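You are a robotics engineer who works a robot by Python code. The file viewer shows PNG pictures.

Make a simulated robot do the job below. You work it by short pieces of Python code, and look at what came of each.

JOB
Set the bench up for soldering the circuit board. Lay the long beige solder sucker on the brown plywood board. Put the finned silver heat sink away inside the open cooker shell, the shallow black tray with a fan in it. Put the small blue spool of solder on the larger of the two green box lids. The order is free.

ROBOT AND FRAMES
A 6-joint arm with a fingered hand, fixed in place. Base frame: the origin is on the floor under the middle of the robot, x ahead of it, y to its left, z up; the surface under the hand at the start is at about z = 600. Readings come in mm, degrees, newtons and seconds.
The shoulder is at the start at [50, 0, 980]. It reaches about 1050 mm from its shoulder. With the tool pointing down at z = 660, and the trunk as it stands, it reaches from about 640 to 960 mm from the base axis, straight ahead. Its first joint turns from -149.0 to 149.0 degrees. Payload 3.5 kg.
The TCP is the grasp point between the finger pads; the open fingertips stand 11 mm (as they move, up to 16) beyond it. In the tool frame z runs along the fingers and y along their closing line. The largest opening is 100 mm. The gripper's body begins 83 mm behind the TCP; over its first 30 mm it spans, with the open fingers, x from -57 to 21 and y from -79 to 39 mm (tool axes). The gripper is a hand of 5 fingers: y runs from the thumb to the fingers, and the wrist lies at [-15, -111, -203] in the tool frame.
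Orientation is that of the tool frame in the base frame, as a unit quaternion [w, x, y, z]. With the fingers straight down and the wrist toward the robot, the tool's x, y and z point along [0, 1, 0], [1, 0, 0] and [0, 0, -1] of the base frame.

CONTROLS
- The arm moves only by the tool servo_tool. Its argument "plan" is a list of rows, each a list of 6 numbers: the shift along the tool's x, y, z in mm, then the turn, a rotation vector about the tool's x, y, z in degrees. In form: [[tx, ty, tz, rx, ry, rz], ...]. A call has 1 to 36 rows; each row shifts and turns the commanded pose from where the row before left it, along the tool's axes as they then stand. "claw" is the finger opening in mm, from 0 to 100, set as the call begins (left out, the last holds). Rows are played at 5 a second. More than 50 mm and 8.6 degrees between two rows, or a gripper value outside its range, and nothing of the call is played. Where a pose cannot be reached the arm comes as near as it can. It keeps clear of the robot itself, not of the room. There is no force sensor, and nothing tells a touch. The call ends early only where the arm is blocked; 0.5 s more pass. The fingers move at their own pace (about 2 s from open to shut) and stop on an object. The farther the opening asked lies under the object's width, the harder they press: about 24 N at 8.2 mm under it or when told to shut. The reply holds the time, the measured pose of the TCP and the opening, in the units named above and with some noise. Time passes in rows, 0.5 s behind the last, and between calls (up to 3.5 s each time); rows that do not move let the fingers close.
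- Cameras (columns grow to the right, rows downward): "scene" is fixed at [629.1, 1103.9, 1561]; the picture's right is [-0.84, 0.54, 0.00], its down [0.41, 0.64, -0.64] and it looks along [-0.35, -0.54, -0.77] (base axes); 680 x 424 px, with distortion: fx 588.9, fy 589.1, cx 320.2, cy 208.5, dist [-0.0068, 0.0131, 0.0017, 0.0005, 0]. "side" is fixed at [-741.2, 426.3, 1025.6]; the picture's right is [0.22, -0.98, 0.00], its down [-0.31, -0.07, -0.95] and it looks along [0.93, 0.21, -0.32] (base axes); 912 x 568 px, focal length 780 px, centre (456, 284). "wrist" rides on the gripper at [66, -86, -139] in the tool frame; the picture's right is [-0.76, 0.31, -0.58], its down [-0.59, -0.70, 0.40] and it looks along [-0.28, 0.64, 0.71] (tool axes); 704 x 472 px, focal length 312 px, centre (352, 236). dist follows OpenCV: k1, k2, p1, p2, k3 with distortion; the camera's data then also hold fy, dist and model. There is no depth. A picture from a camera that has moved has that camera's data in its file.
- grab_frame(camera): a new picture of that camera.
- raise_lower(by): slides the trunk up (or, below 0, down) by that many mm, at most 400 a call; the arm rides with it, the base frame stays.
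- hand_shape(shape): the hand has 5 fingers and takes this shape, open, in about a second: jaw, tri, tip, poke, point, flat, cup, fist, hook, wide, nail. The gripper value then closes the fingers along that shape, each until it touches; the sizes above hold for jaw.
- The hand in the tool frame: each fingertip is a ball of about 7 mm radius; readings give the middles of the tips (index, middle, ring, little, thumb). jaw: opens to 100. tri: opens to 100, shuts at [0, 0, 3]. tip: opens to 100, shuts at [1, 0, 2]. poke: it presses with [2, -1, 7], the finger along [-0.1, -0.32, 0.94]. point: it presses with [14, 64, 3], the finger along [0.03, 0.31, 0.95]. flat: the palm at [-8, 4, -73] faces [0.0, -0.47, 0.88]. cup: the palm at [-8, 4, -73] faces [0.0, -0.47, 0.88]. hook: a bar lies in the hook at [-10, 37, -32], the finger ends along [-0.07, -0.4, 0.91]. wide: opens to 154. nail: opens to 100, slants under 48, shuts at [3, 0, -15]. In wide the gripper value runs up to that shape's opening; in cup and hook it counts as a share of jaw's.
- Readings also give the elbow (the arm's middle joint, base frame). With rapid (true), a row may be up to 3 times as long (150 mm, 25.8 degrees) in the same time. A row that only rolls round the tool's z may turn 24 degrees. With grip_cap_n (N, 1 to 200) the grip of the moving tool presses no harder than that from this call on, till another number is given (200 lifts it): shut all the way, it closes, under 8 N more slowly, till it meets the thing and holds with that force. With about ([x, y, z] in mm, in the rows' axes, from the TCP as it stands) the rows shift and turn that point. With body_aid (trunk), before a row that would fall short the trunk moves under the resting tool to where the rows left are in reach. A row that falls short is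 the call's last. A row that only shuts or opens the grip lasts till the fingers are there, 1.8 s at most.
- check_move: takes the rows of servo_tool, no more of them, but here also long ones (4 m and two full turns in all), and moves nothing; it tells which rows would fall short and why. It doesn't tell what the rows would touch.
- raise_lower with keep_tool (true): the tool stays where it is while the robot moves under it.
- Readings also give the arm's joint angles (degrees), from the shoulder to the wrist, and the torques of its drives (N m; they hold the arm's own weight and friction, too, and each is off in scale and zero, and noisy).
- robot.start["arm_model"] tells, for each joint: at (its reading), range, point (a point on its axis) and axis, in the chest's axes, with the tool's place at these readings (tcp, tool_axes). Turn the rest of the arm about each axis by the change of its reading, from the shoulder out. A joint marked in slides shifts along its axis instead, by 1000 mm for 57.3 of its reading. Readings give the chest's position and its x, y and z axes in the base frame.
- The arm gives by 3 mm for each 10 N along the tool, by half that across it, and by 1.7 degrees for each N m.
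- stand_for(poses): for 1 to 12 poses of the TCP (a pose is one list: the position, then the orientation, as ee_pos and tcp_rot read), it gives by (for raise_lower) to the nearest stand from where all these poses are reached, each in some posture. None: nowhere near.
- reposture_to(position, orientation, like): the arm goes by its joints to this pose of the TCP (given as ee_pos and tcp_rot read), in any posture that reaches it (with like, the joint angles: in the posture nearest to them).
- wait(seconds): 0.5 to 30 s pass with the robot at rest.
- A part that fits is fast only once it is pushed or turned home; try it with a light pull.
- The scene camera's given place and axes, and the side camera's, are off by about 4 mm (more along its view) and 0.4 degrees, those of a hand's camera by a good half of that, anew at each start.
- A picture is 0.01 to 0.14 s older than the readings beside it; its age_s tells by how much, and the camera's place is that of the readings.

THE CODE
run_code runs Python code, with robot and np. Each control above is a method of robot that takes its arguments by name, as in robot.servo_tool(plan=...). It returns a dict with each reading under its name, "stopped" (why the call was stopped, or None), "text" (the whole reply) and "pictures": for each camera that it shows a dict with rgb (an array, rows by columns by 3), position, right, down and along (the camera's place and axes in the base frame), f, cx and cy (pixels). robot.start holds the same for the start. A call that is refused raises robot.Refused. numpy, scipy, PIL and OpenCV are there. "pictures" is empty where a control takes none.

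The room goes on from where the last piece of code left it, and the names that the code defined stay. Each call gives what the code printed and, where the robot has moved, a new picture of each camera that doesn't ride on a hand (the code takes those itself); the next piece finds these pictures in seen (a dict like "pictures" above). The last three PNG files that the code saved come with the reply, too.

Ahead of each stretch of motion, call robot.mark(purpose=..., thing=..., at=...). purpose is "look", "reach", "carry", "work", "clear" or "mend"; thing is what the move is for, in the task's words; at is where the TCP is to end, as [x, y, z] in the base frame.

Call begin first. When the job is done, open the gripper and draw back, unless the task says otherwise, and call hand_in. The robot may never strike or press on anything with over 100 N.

Request:
begin()

```text
The code runs in /workdir/runs/start0.
clock: 0.0
ee_pos: [530.3, 520.8, 868.8]
tcp_rot: [-0.001, 0.708, 0.707, 0.0]
gripper_width: 99.7
shape: jaw
fingertips: [[5.6, 55.8, 0.5], [-10.7, 57.0, 3.8], [-27.0, 56.7, 0.0], [-43.2, 52.8, -20.9], [0.1, -58.5, 3.2]]
joint angles: [-53.7, 98.5, 0.0, 8.7, -29.9, -76.4, 55.1]
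joint torques: [0.14, 17.36, 0.52, 3.91, -0.44, 0.43, 0.28]
elbow: [361.5, 429.2, 1056.0]
trunk travel left (down, up): [-475.0, 235.0]
chest position: [-0.7, 1.3, 979.4]
chest axes: [[1.0, 0.0004, -0.0003], [-0.0004, 1.0, -0.0019], [0.0003, 0.0019, 1.0]]
at 0 s; pictures: scene, side
```

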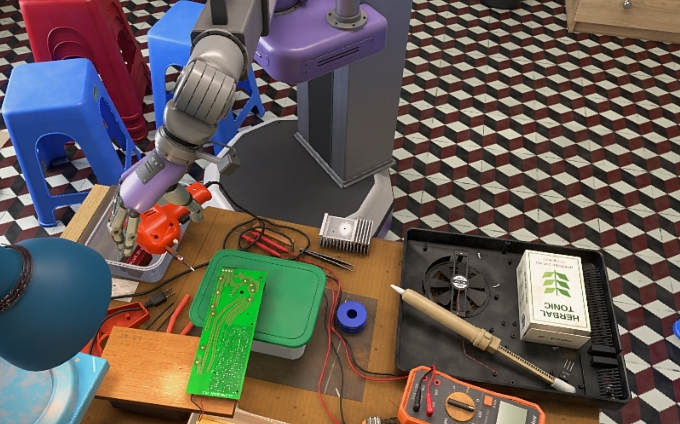

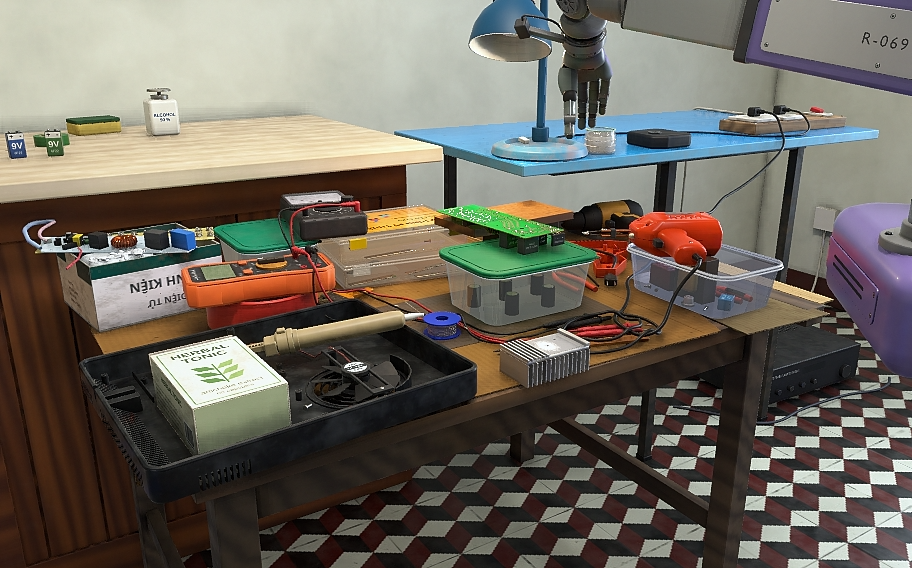

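```python
import numpy as np, cv2, json
from PIL import Image
S=robot.start
print(S.keys())
for k,v in S.items():
    if k not in('pictures','text'): print(k, v)
for c,p in S['pictures'].items():
    print(c,{k:v for k,v in p.items() if k!='rgb'})
w=robot.grab_frame(camera='wrist')
print(w['text'])
P0=dict(S['pictures']); P0['wrist']=w['pictures']['wrist']
print({k:v for k,v in P0['wrist'].items() if k!='rgb'})
for c in P0:
    im=Image.fromarray(P0[c]['rgb']); im.resize((im.width*2,im.height*2),Image.LANCZOS).save(f'{c}0.png')
```

```text
dict_keys(['stopped', 'text', 'clock', 'ee_pos', 'tcp_rot', 'gripper_width', 'shape', 'fingertips', 'joint angles', 'joint torques', 'elbow', 'trunk travel left (down, up)', 'chest position', 'chest axes', 'pictures', 'arm_model'])
stopped None
clock 0.0
ee_pos [530.3, 520.8, 868.8]
tcp_rot [-0.001, 0.708, 0.707, 0.0]
gripper_width 99.7
shape jaw
fingertips [[5.6, 55.8, 0.5], [-10.7, 57.0, 3.8], [-27.0, 56.7, 0.0], [-43.2, 52.8, -20.9], [0.1, -58.5, 3.2]]
joint angles [-53.7, 98.5, 0.0, 8.7, -29.9, -76.4, 55.1]
joint torques [0.14, 17.36, 0.52, 3.91, -0.44, 0.43, 0.28]
elbow [361.5, 429.2, 1056.0]
trunk travel left (down, up) [-475.0, 235.0]
chest position [-0.7, 1.3, 979.4]
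chest axes [[1.0, 0.0004, -0.0003], [-0.0004, 1.0, -0.0019], [0.0003, 0.0019, 1.0]]
arm_model {'at': [-53.73, 98.5, 0.0, 8.68, -29.88, -76.42, 55.09], 'range': [[-147.0, 147.0], [38.0, 138.0], [0.0, 0.0], [0.0, 19.0], [-164.0, 164.0], [-115.0, 115.0], [-172.0, 172.0]], 'point': [[49.7, -1.6, -129.7], [49.7, -1.9, 0.3], [260.3, 285.1, 54.2], [360.7, 421.8, 79.8], [360.7, 421.8, 79.8], [419.2, 501.5, 94.8], [458.3, 501.7, 42.9]], 'axis': [[0.0003, 0.0019, -1.0], [0.8062, -0.5917, -0.0009], [0.0, 0.0, 0.0], [0.5851, 0.797, 0.1496], [0.5851, 0.797, 0.1496], [0.6553, -0.5733, 0.4919], [0.6019, 0.0027, -0.7986]], 'slides': [False, False, False, True, False, False, False], 'tcp': [530.4, 517.2, -108.1], 'tool_axes': [[-0.0006, 1.0, 0.0029], [1.0, 0.0006, 0.0001], [0.0001, 0.0029, -1.0]]}
scene {'position': array([ 629.1, 1103.9, 1561. ]), 'right': array([-0.8414,  0.5405,  0.    ]), 'down': array([ 0.414 ,  0.6444, -0.6429]), 'along': array([-0.3475, -0.5409, -0.7659]), 'f': 588.9, 'cx': 320.2, 'cy': 208.5, 'fy': 589.1, 'dist': array([-0.0068,  0.0131,  0.0017,  0.0005,  0.    ]), 'model': 'radial', 'age_s': 0.071}
wrist {'position': array([ 443.5,  587.3, 1008.3]), 'right': array([ 0.3071, -0.7563,  0.5776]), 'down': array([-0.7025, -0.5897, -0.3986]), 'along': array([ 0.6422, -0.2833, -0.7123]), 'f': 312.0, 'cx': 352.0, 'cy': 236.0, 'age_s': 0.075}
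side {'position': array([-741.2,  426.3, 1025.6]), 'right': array([ 0.2207, -0.9753,  0.    ]), 'down': array([-0.3082, -0.0697, -0.9488]), 'along': array([ 0.9254,  0.2094, -0.316 ]), 'f': 780.3, 'cx': 456.0, 'cy': 284.0, 'age_s': 0.09}
taken
{'position': array([ 443.5,  587.3, 1008.3]), 'right': array([ 0.3071, -0.7563,  0.5776]), 'down': array([-0.7025, -0.5897, -0.3986]), 'along': array([ 0.6422, -0.2833, -0.7123]), 'f': 312.0, 'cx': 352.0, 'cy': 236.0, 'age_s': 0.075}
at 0 s; pictures: scene0.png, wrist0.png, side0.png
```

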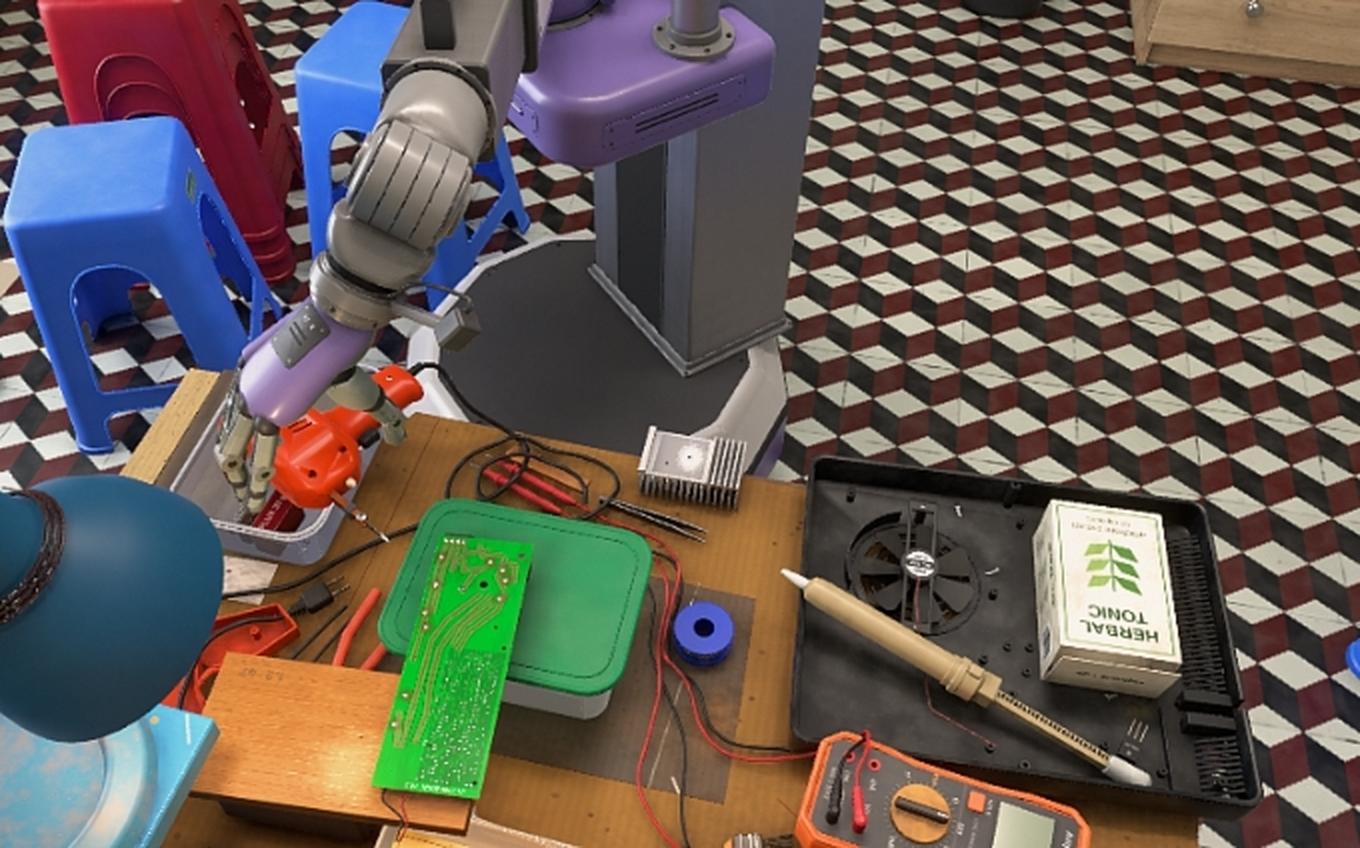

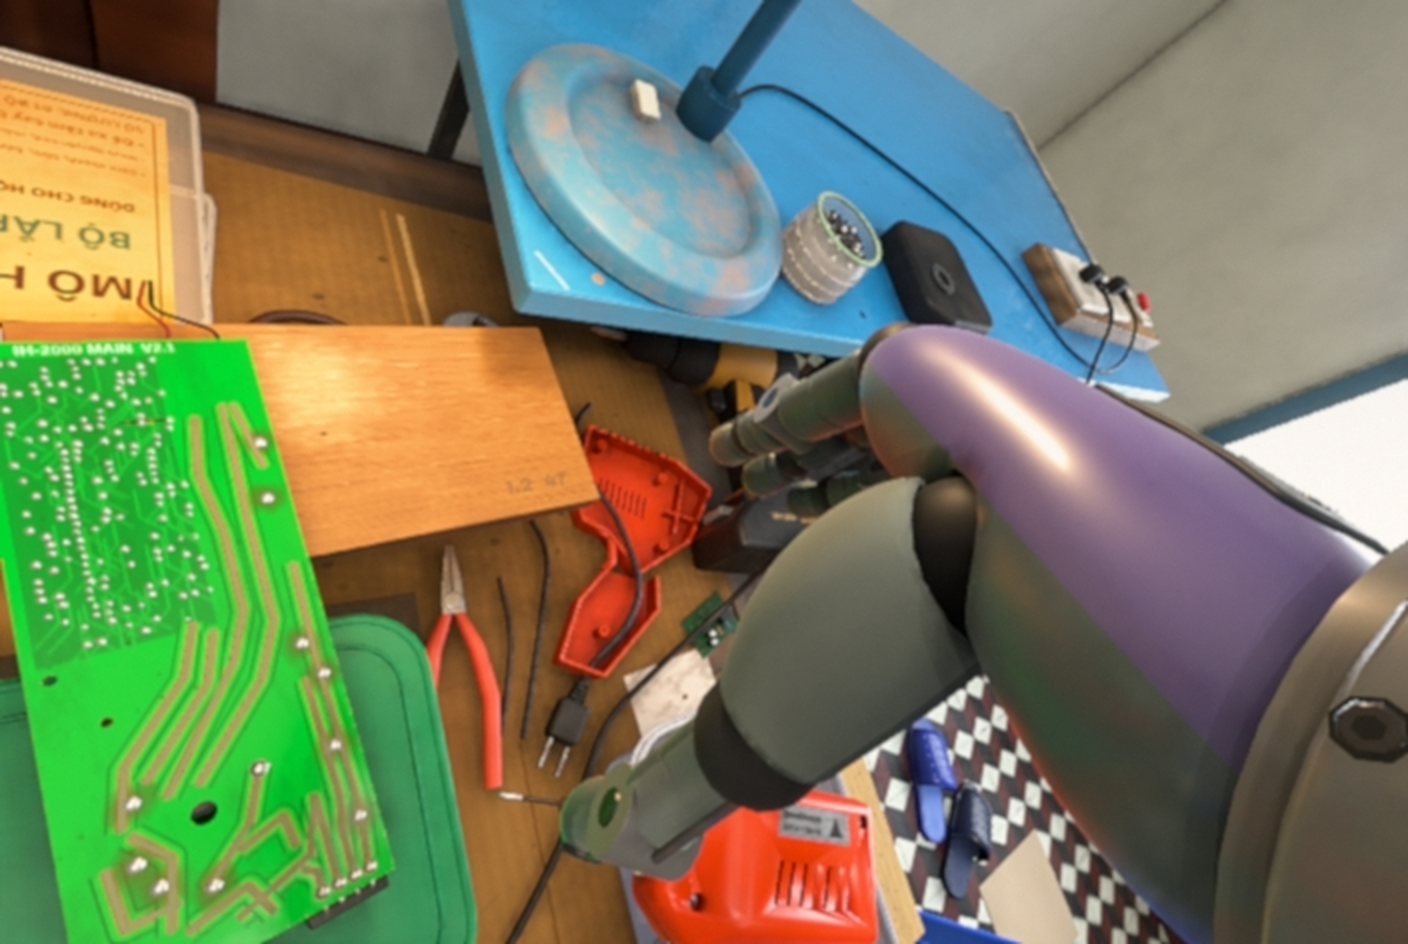

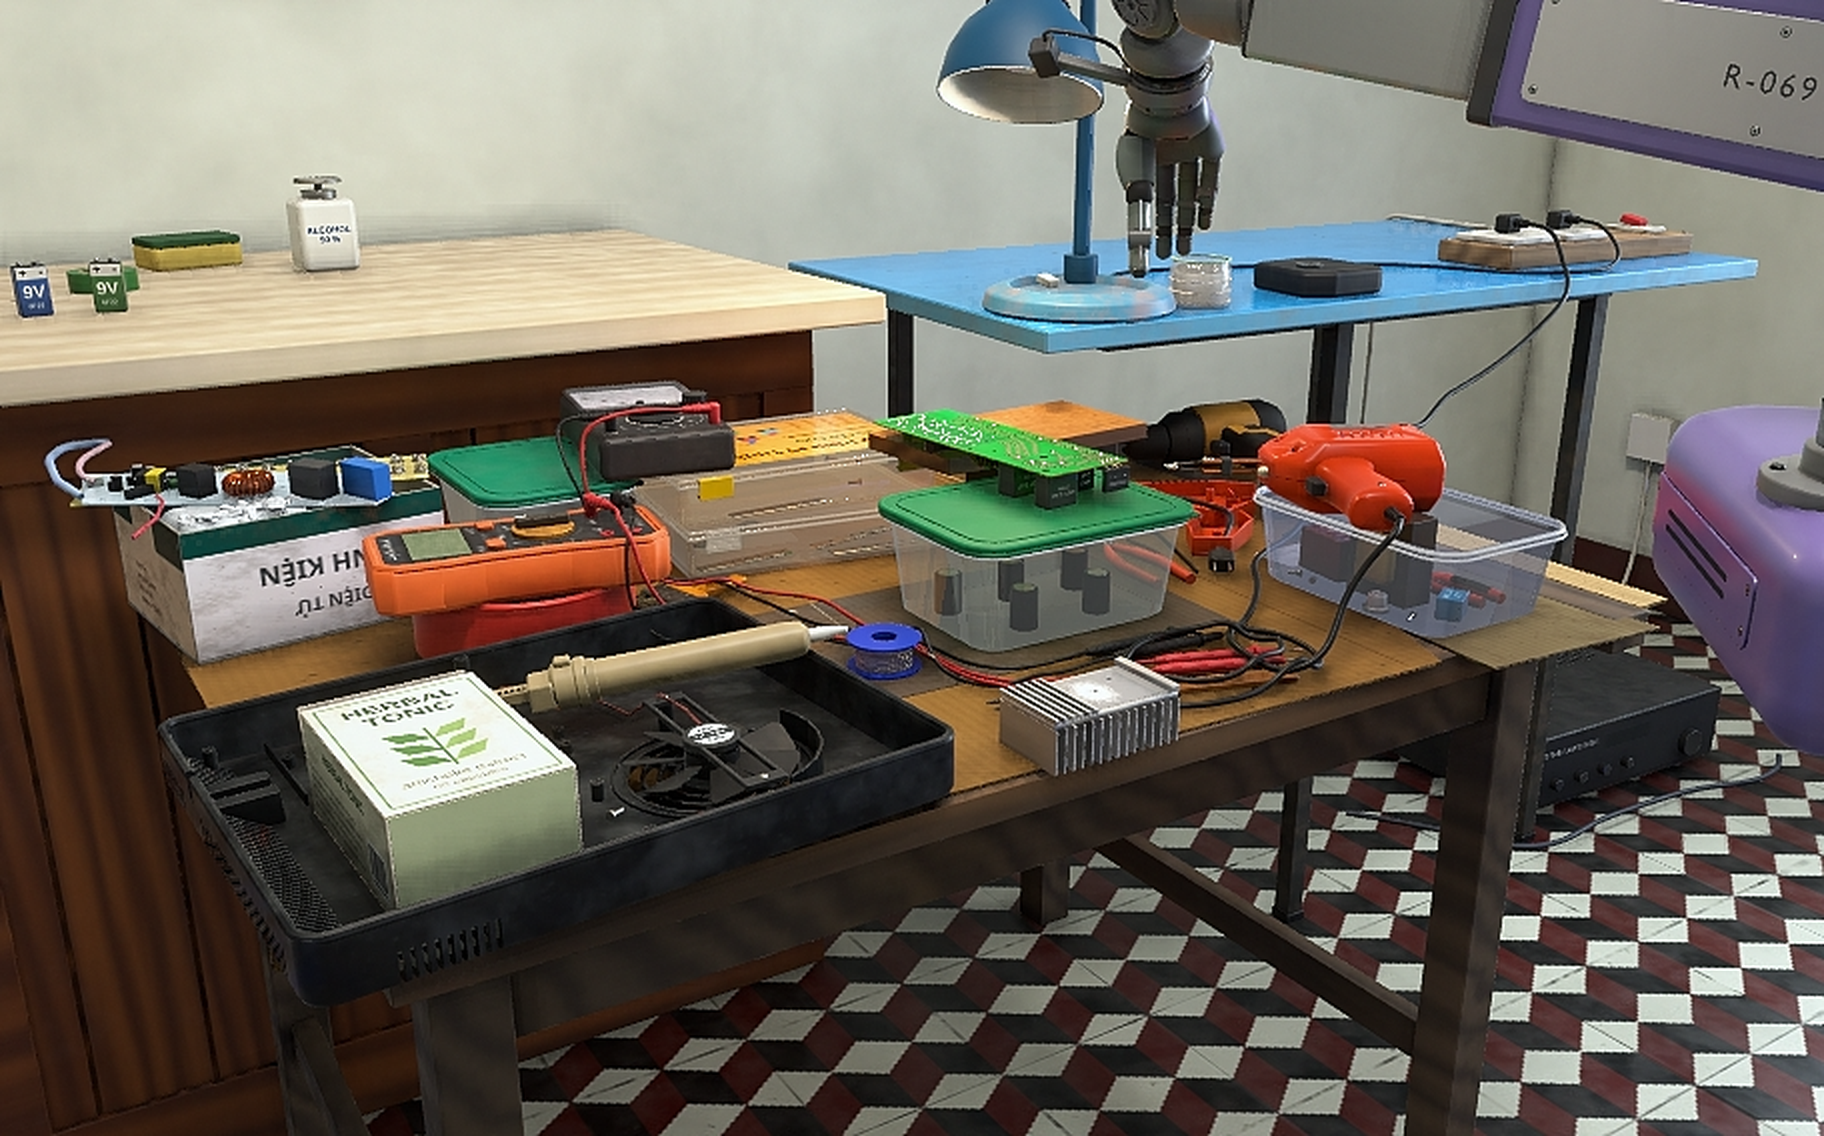

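```python
from PIL import ImageDraw
from scipy.spatial.transform import Rotation as Rot
def ray(p,u,v):
    fy=p.get('fy',p['f'])
    if 'dist' in p and p['dist'] is not None:
        K=np.array([[p['f'],0,p['cx']],[0,fy,p['cy']],[0,0,1]])
        x,y=cv2.undistortPoints(np.array([[[u,v]]],float),K,np.array(p['dist'],float))[0,0]
    else:
        x=(u-p['cx'])/p['f']; y=(v-p['cy'])/fy
    d=x*np.array(p['right'])+y*np.array(p['down'])+np.array(p['along'])
    return np.array(p['position'],float), d/np.linalg.norm(d)
def onz(p,u,v,z):
    o,d=ray(p,u,v); return o+d*(z-o[2])/d[2]
def proj(p,X):
    X=np.atleast_2d(np.array(X,float))-np.array(p['position'])
    c=np.stack([X@np.array(p['right']),X@np.array(p['down']),X@np.array(p['along'])],1)
    fy=p.get('fy',p['f'])
    if 'dist' in p and p['dist'] is not None:
        K=np.array([[p['f'],0,p['cx']],[0,fy,p['cy']],[0,0,1]])
        return cv2.projectPoints(c,np.zeros(3),np.zeros(3),K,np.array(p['dist'],float))[0][:,0]
    return np.stack([p['cx']+p['f']*c[:,0]/c[:,2],p['cy']+fy*c[:,1]/c[:,2]],1)
def tri(*obs):
    A=np.zeros((3,3));b=np.zeros(3);R=[]
    for p,u,v in obs:
        o,d=ray(p,u,v);M=np.eye(3)-np.outer(d,d);A+=M;b+=M@o;R.append((o,M))
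    X=np.linalg.solve(A,b)
    return X.round(1),[round(float(np.linalg.norm(M@(X-o))),1) for o,M in R]
def crop(p,box,s,name,step=10,pts=None,lines=None,gamma=1.0):
    x0,y0,x1,y1=box
    a=p['rgb']
    if gamma!=1.0: a=(255*(a/255.)**gamma).astype(np.uint8)
    im=Image.fromarray(a).crop(box).resize(((x1-x0)*s,(y1-y0)*s),Image.BICUBIC)
    d=ImageDraw.Draw(im)
    f=lambda u,v:((u-x0+.5)*s,(v-y0+.5)*s)
    for x in range((x0//step+1)*step,x1,step):
        X=f(x,0)[0]; d.line([X,0,X,8],fill='yellow'); d.text((X-8,10),str(x),fill='yellow')
        for y in range((y0//step+1)*step,y1,step):
            Y=f(0,y)[1]; d.ellipse([X-1,Y-1,X+1,Y+1],fill='cyan')
    for y in range((y0//step+1)*step,y1,step):
        Y=f(0,y)[1]; d.line([0,Y,8,Y],fill='yellow'); d.text((10,Y-5),str(y),fill='yellow')
    if pts is not None:
        for u,v in proj(p,pts):
            X,Y=f(u,v); d.ellipse([X-3,Y-3,X+3,Y+3],outline='magenta')
    if lines is not None:
        for L in lines:
            d.line([f(u,v) for u,v in proj(p,L)],fill='magenta')
    im.save(name)
sc,sd,wr=P0['scene'],P0['side'],P0['wrist']
crop(sc,(300,195,440,345),8,'a.png')
crop(sd,(390,290,610,400),7,'b.png')
crop(sc,(380,215,640,424),5,'c.png',gamma=0.6)
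```

```text
at 0 s; pictures: a.png, b.png, c.png
```

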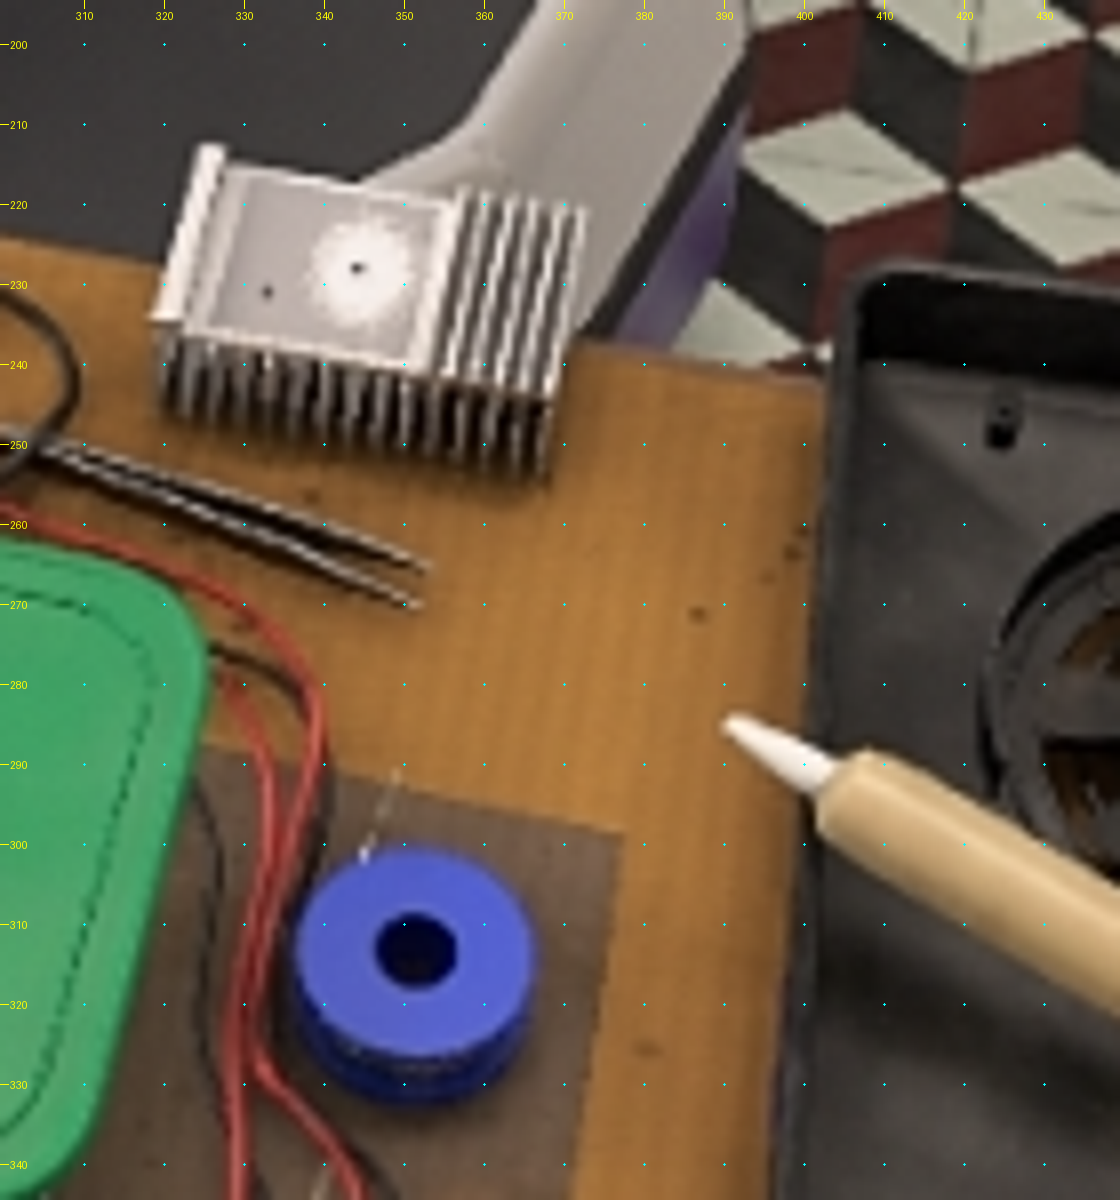

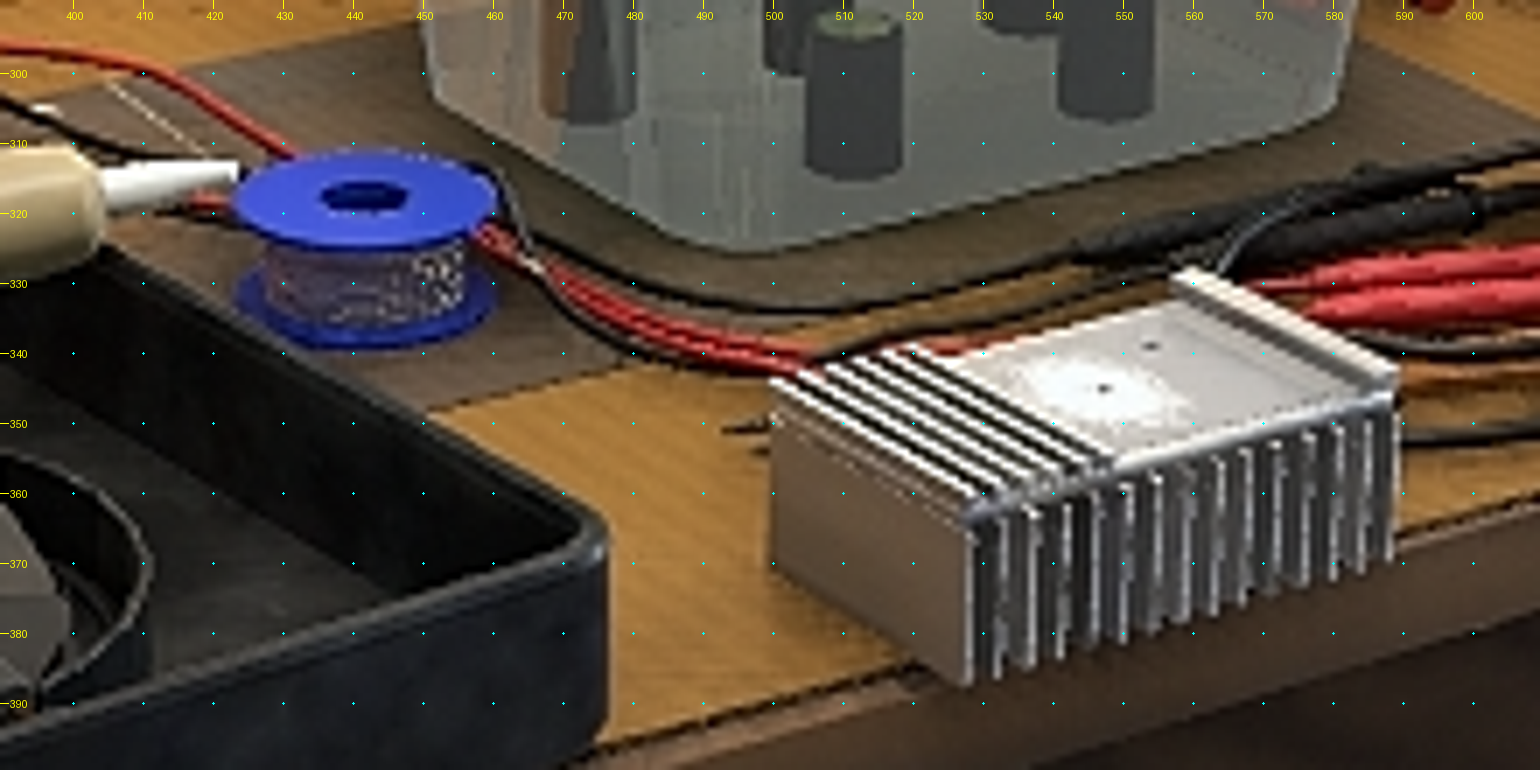

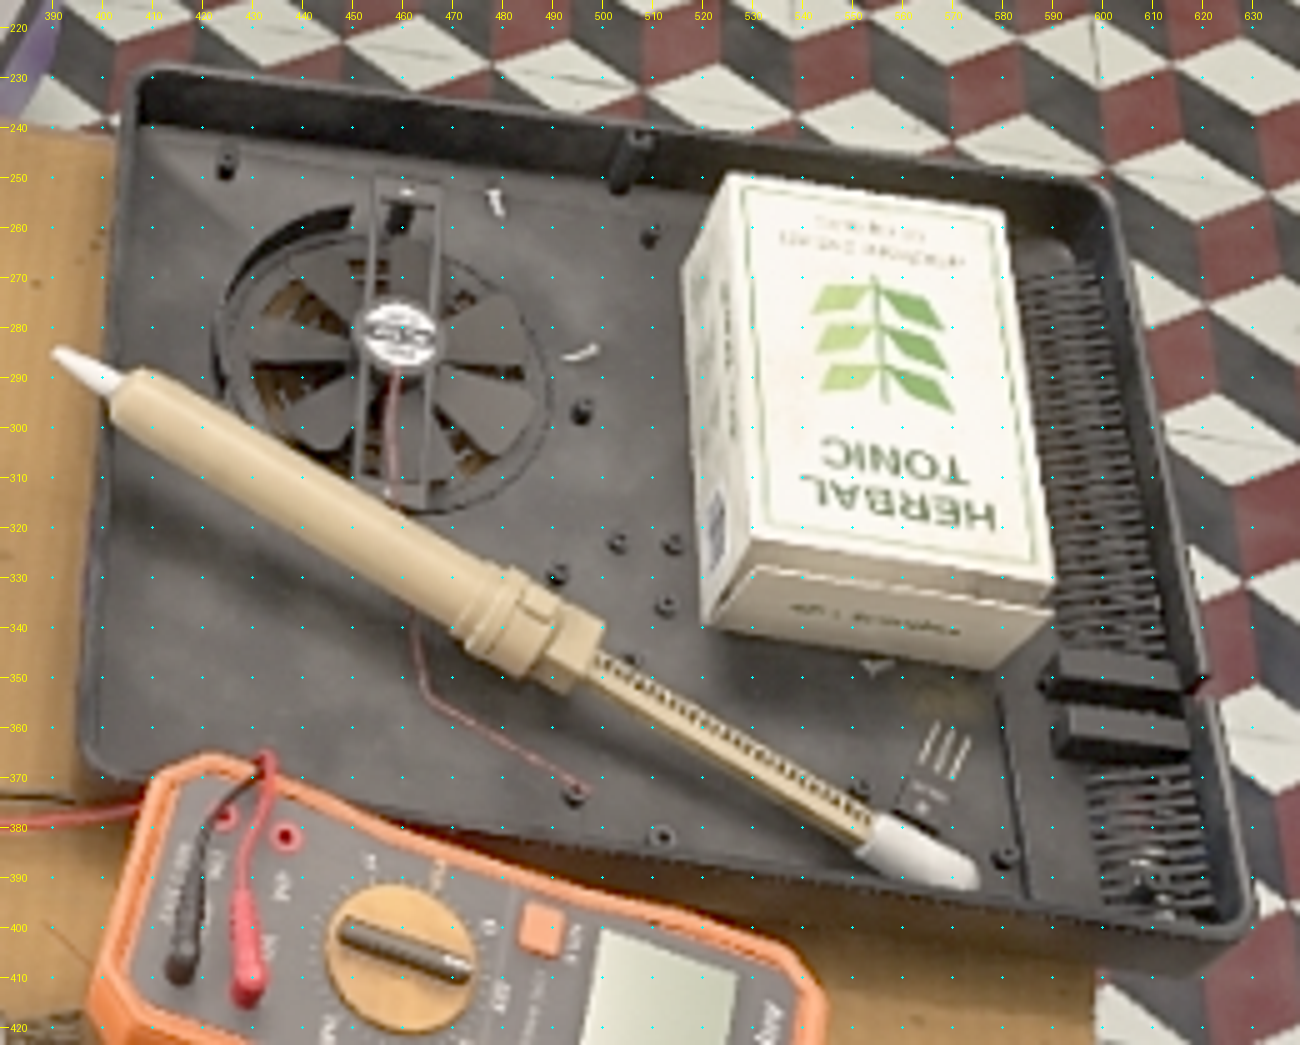

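```python
crop(sd,(70,280,490,510),4,'a.png',gamma=0.6,step=20)
crop(sd,(200,180,620,330),4,'b.png',step=20)
crop(sc,(70,230,350,424),5,'c.png')
print('spool',tri((sc,351.4,313.2),(sd,441.5,317.6)))
print('hs hole',tri((sc,344.1,228),(sd,547.1,345)))
print('hs hole2',tri((sc,332.9,230.9),(sd,553.9,338.9)))
print('tip',tri((sc,390.3,284.8),(sd,423.2,314)))
print('mat corner',tri((sc,377.3,298.5),(sd,449,348.5)))
```

```text
spool (array([288.8, 680. , 621.2]), [0.9, 0.9])
hs hole (array([194.8, 516.9, 631.9]), [0.4, 0.4])
hs hole2 (array([217.7, 510.7, 631.7]), [0.2, 0.2])
tip (array([208.8, 685.6, 655.7]), [0.9, 0.9])
mat corner (array([223.3, 661.8, 598.8]), [7.5, 7.5])
at 0 s; pictures: a.png, b.png, c.png
```

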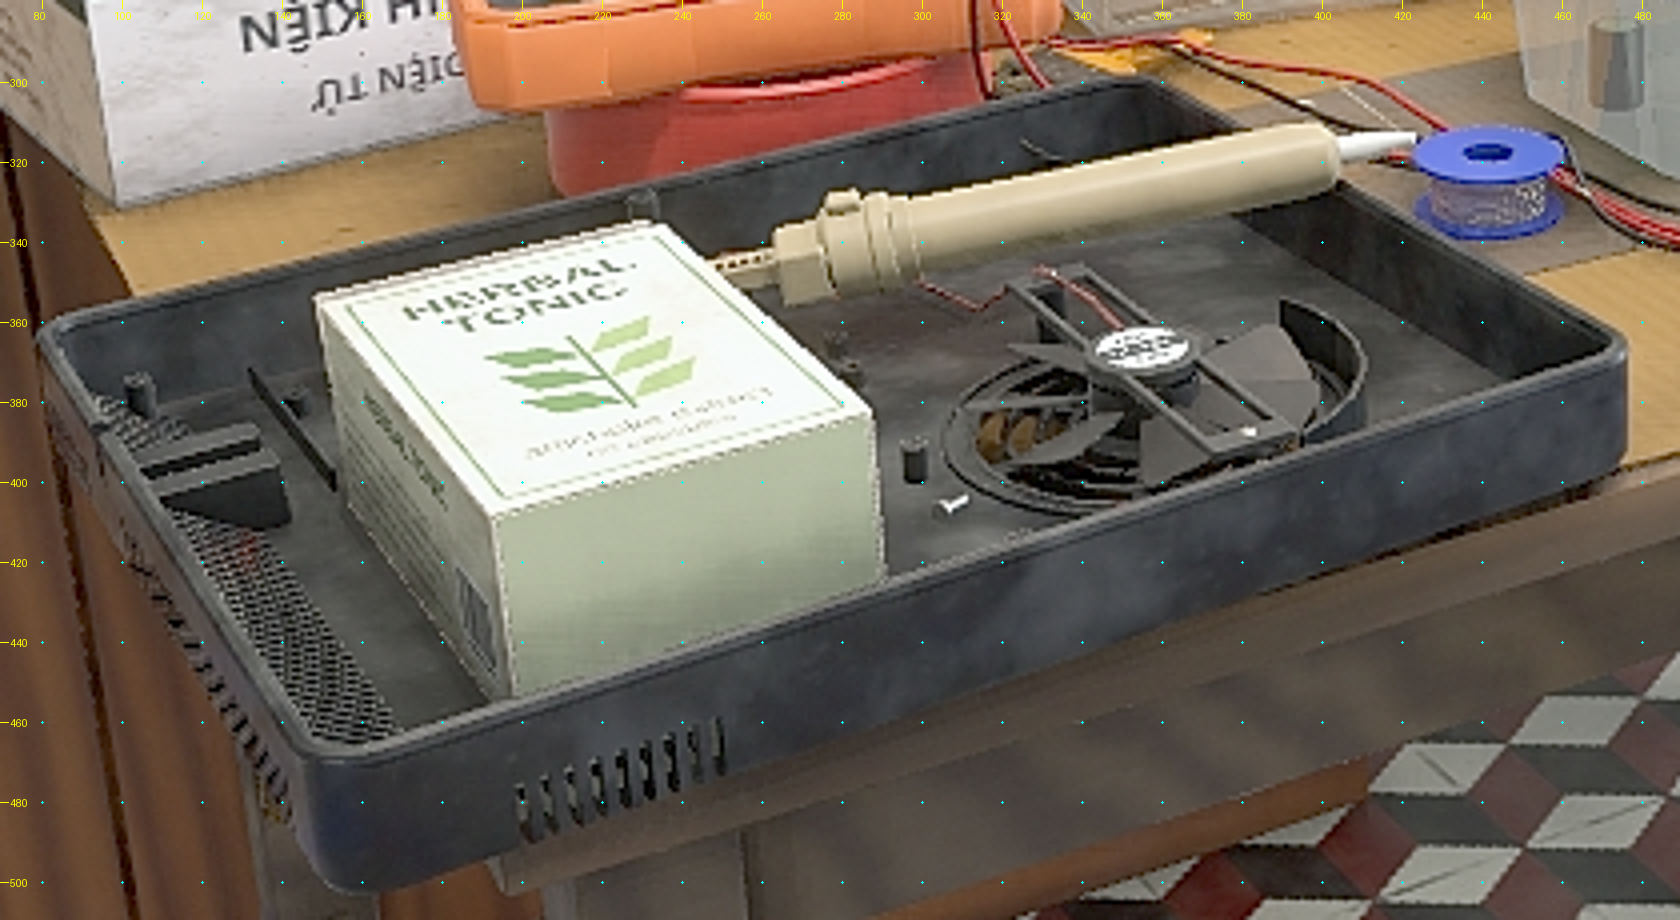

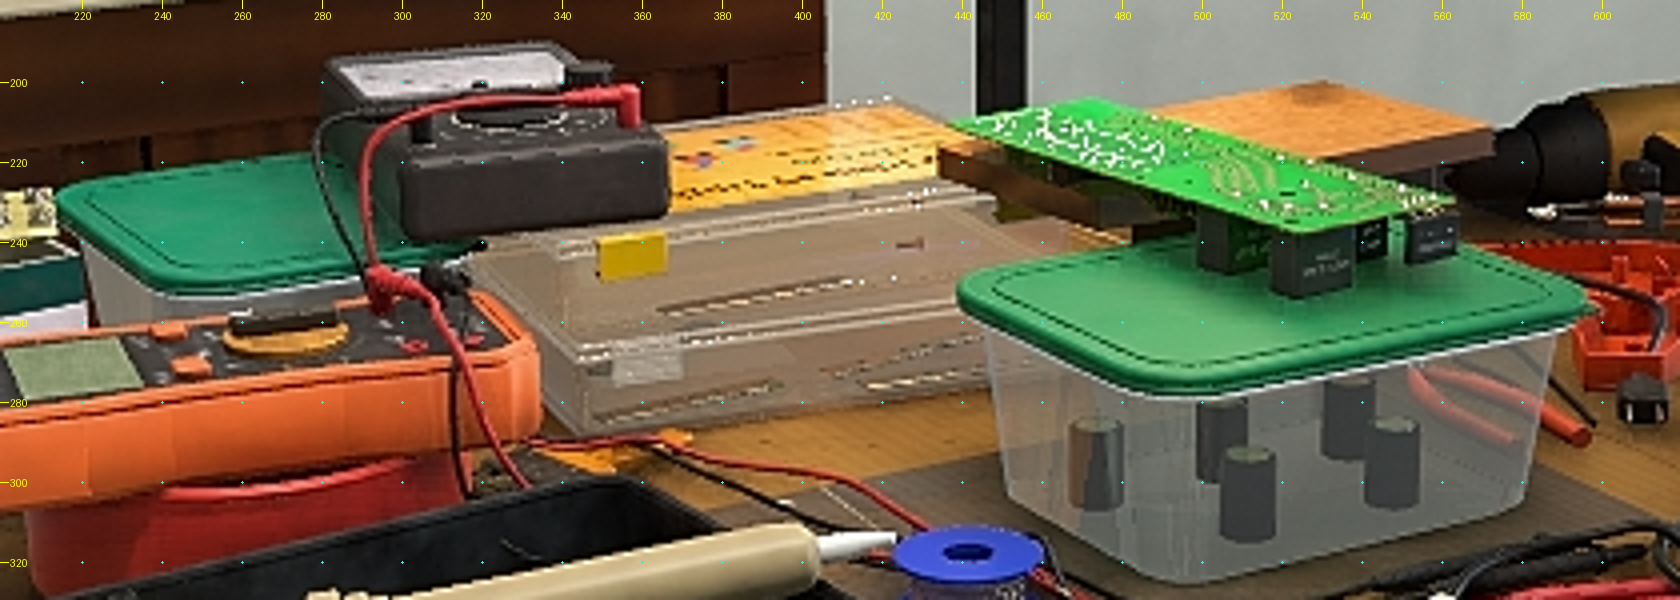

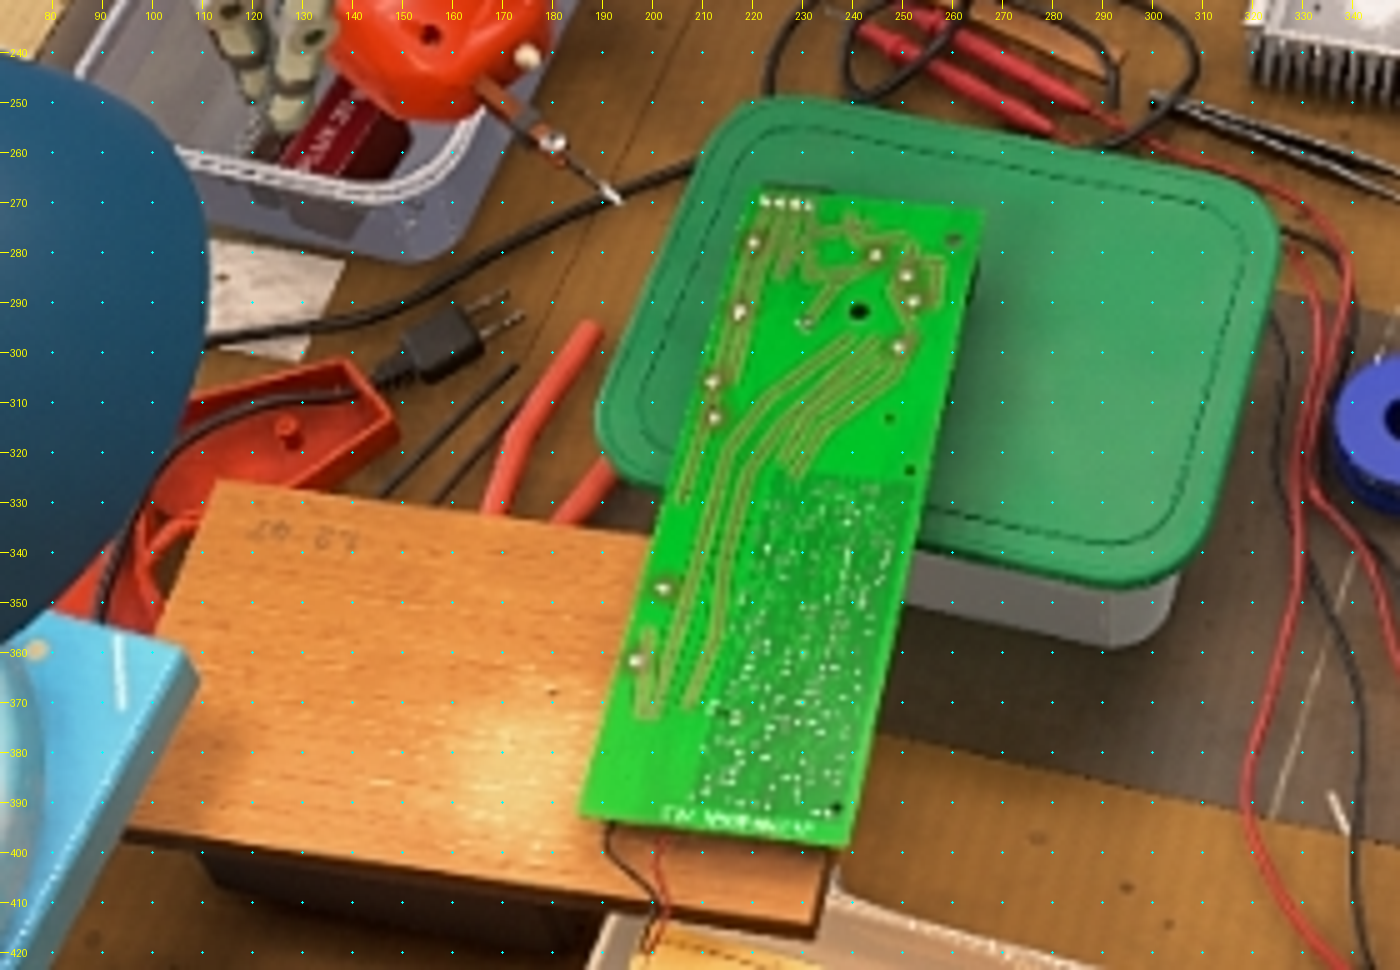

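```python
print('board c1',tri((sc,113,325.5),(wr,298.5,248.5)), tri((sc,113,325.5),(sd,572.5,210.5)), tri((sd,572.5,210.5),(wr,298.5,248.5)))
print('board c2',tri((sd,531,199.7),(wr,269,163.5)))
print('board c3',tri((sc,232,414.5),(sd,434.5,216.5)))
print('pcb hole',tri((sc,241.2,291.8),(wr,101.5,406)), tri((sc,241.2,291.8),(sd,521.5,227.8)))
print('pcb corner',tri((sc,185.3,392.5),(wr,123,170)), tri((sc,185.3,392.5),(sd,473,203.7)))
print('pcb corner2',tri((sc,239,398.5),(sd,436,210.7)))
print('fan',tri((sc,459.5,281.5),(sd,354.5,366)))
print('box corners',tri((sc,525,249),(sd,287.5,382)),tri((sc,580,256.5),(sd,193.5,408.5)),tri((sc,589.5,331),(sd,148,354)),tri((sc,530,321.5),(sd,235,335)))
print('tray corner',tri((sc,407.5,229),(sd,474.5,365)),tri((sc,600,251.5),(sd,150,467)),tri((sc,628,400),(sd,80,361)))
print('screw',tri((sc,495.5,285),(sd,307.5,405.5)))
print('post',tri((sc,496,295.5),(sd,298,389.5)))
def ortho(p,z,xr,yr,s,name,gamma=1.0,polys=None,step=20):
    # picture: right = +x, up = +y
    xs=np.arange(xr[0],xr[1],1/s); ys=np.arange(yr[1],yr[0],-1/s)
    X,Y=np.meshgrid(xs,ys)
    uv=proj(p,np.stack([X.ravel(),Y.ravel(),np.full(X.size,z)],1)).astype(np.float32)
    a=cv2.remap(p['rgb'],uv[:,0].reshape(X.shape),uv[:,1].reshape(X.shape),cv2.INTER_CUBIC)
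    if gamma!=1.0: a=(255*(a/255.)**gamma).astype(np.uint8)
    im=Image.fromarray(a); d=ImageDraw.Draw(im)
    f=lambda x,y:((x-xr[0])*s,(yr[1]-y)*s)
    for x in range((xr[0]//step+1)*step,xr[1],step):
        d.text((f(x,0)[0]-8,2),str(x),fill='yellow')
        for y in range((yr[0]//step+1)*step,yr[1],step):
            u,v=f(x,y); d.ellipse([u-1,v-1,u+1,v+1],fill='cyan')
    for y in range((yr[0]//step+1)*step,yr[1],step): d.text((2,f(0,y)[1]-5),str(y),fill='yellow')
    for L in polys or []:
        d.line([f(q[0],q[1]) for q in L],fill='magenta',width=2)
    im.save(name)
ortho(sc,680,(250,750),(450,900),2.5,'a.png')
ortho(sc,612,(-200,350),(440,1050),2,'b.png',gamma=0.6)
ortho(sd,670,(200,800),(450,1200),1.5,'c.png',step=50)
```

```text
board c1 (array([658.5, 518.8, 692.8]), [1.1, 1.1]) (array([658.7, 525.8, 704.5]), [0.3, 0.3]) (array([647.3, 524.1, 707.3]), [1.2, 1.2])
board c2 (array([726.3, 609.8, 706. ]), [1.0, 1.0])
board c3 (array([562.6, 760.3, 703.2]), [0.0, 0.0])
pcb hole (array([450.2, 586.5, 710. ]), [4.2, 4.2]) (array([456. , 590.5, 718.7]), [0.1, 0.1])
pcb corner (array([604.9, 698. , 711.9]), [2.2, 2.2]) (array([606.9, 700.1, 719.5]), [0.1, 0.1])
pcb corner2 (array([544. , 751.8, 718.6]), [0.9, 0.9])
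fan (array([ 83.1, 738.3, 629.7]), [1.6, 1.6])
box corners (array([-47.4, 764.4, 666.2]), [1.8, 1.8]) (array([-122.1,  831. ,  665. ]), [1.4, 1.4]) (array([-15.9, 947.8, 666.9]), [3.9, 3.9]) (array([ 57.4, 879.7, 667.7]), [2.2, 2.2])
tray corner (array([ 94.4, 592.4, 640.4]), [0.4, 0.4]) (array([-188.2,  837.1,  637.7]), [3.6, 3.6]) (array([   7.2, 1059.6,  636.7]), [3.9, 3.9])
screw (array([ 16.1, 772.3, 605.8]), [2.1, 2.1])
post (array([ 36.9, 792.7, 614.1]), [2.0, 2.0])
at 0 s; pictures: a.png, b.png, c.png
```

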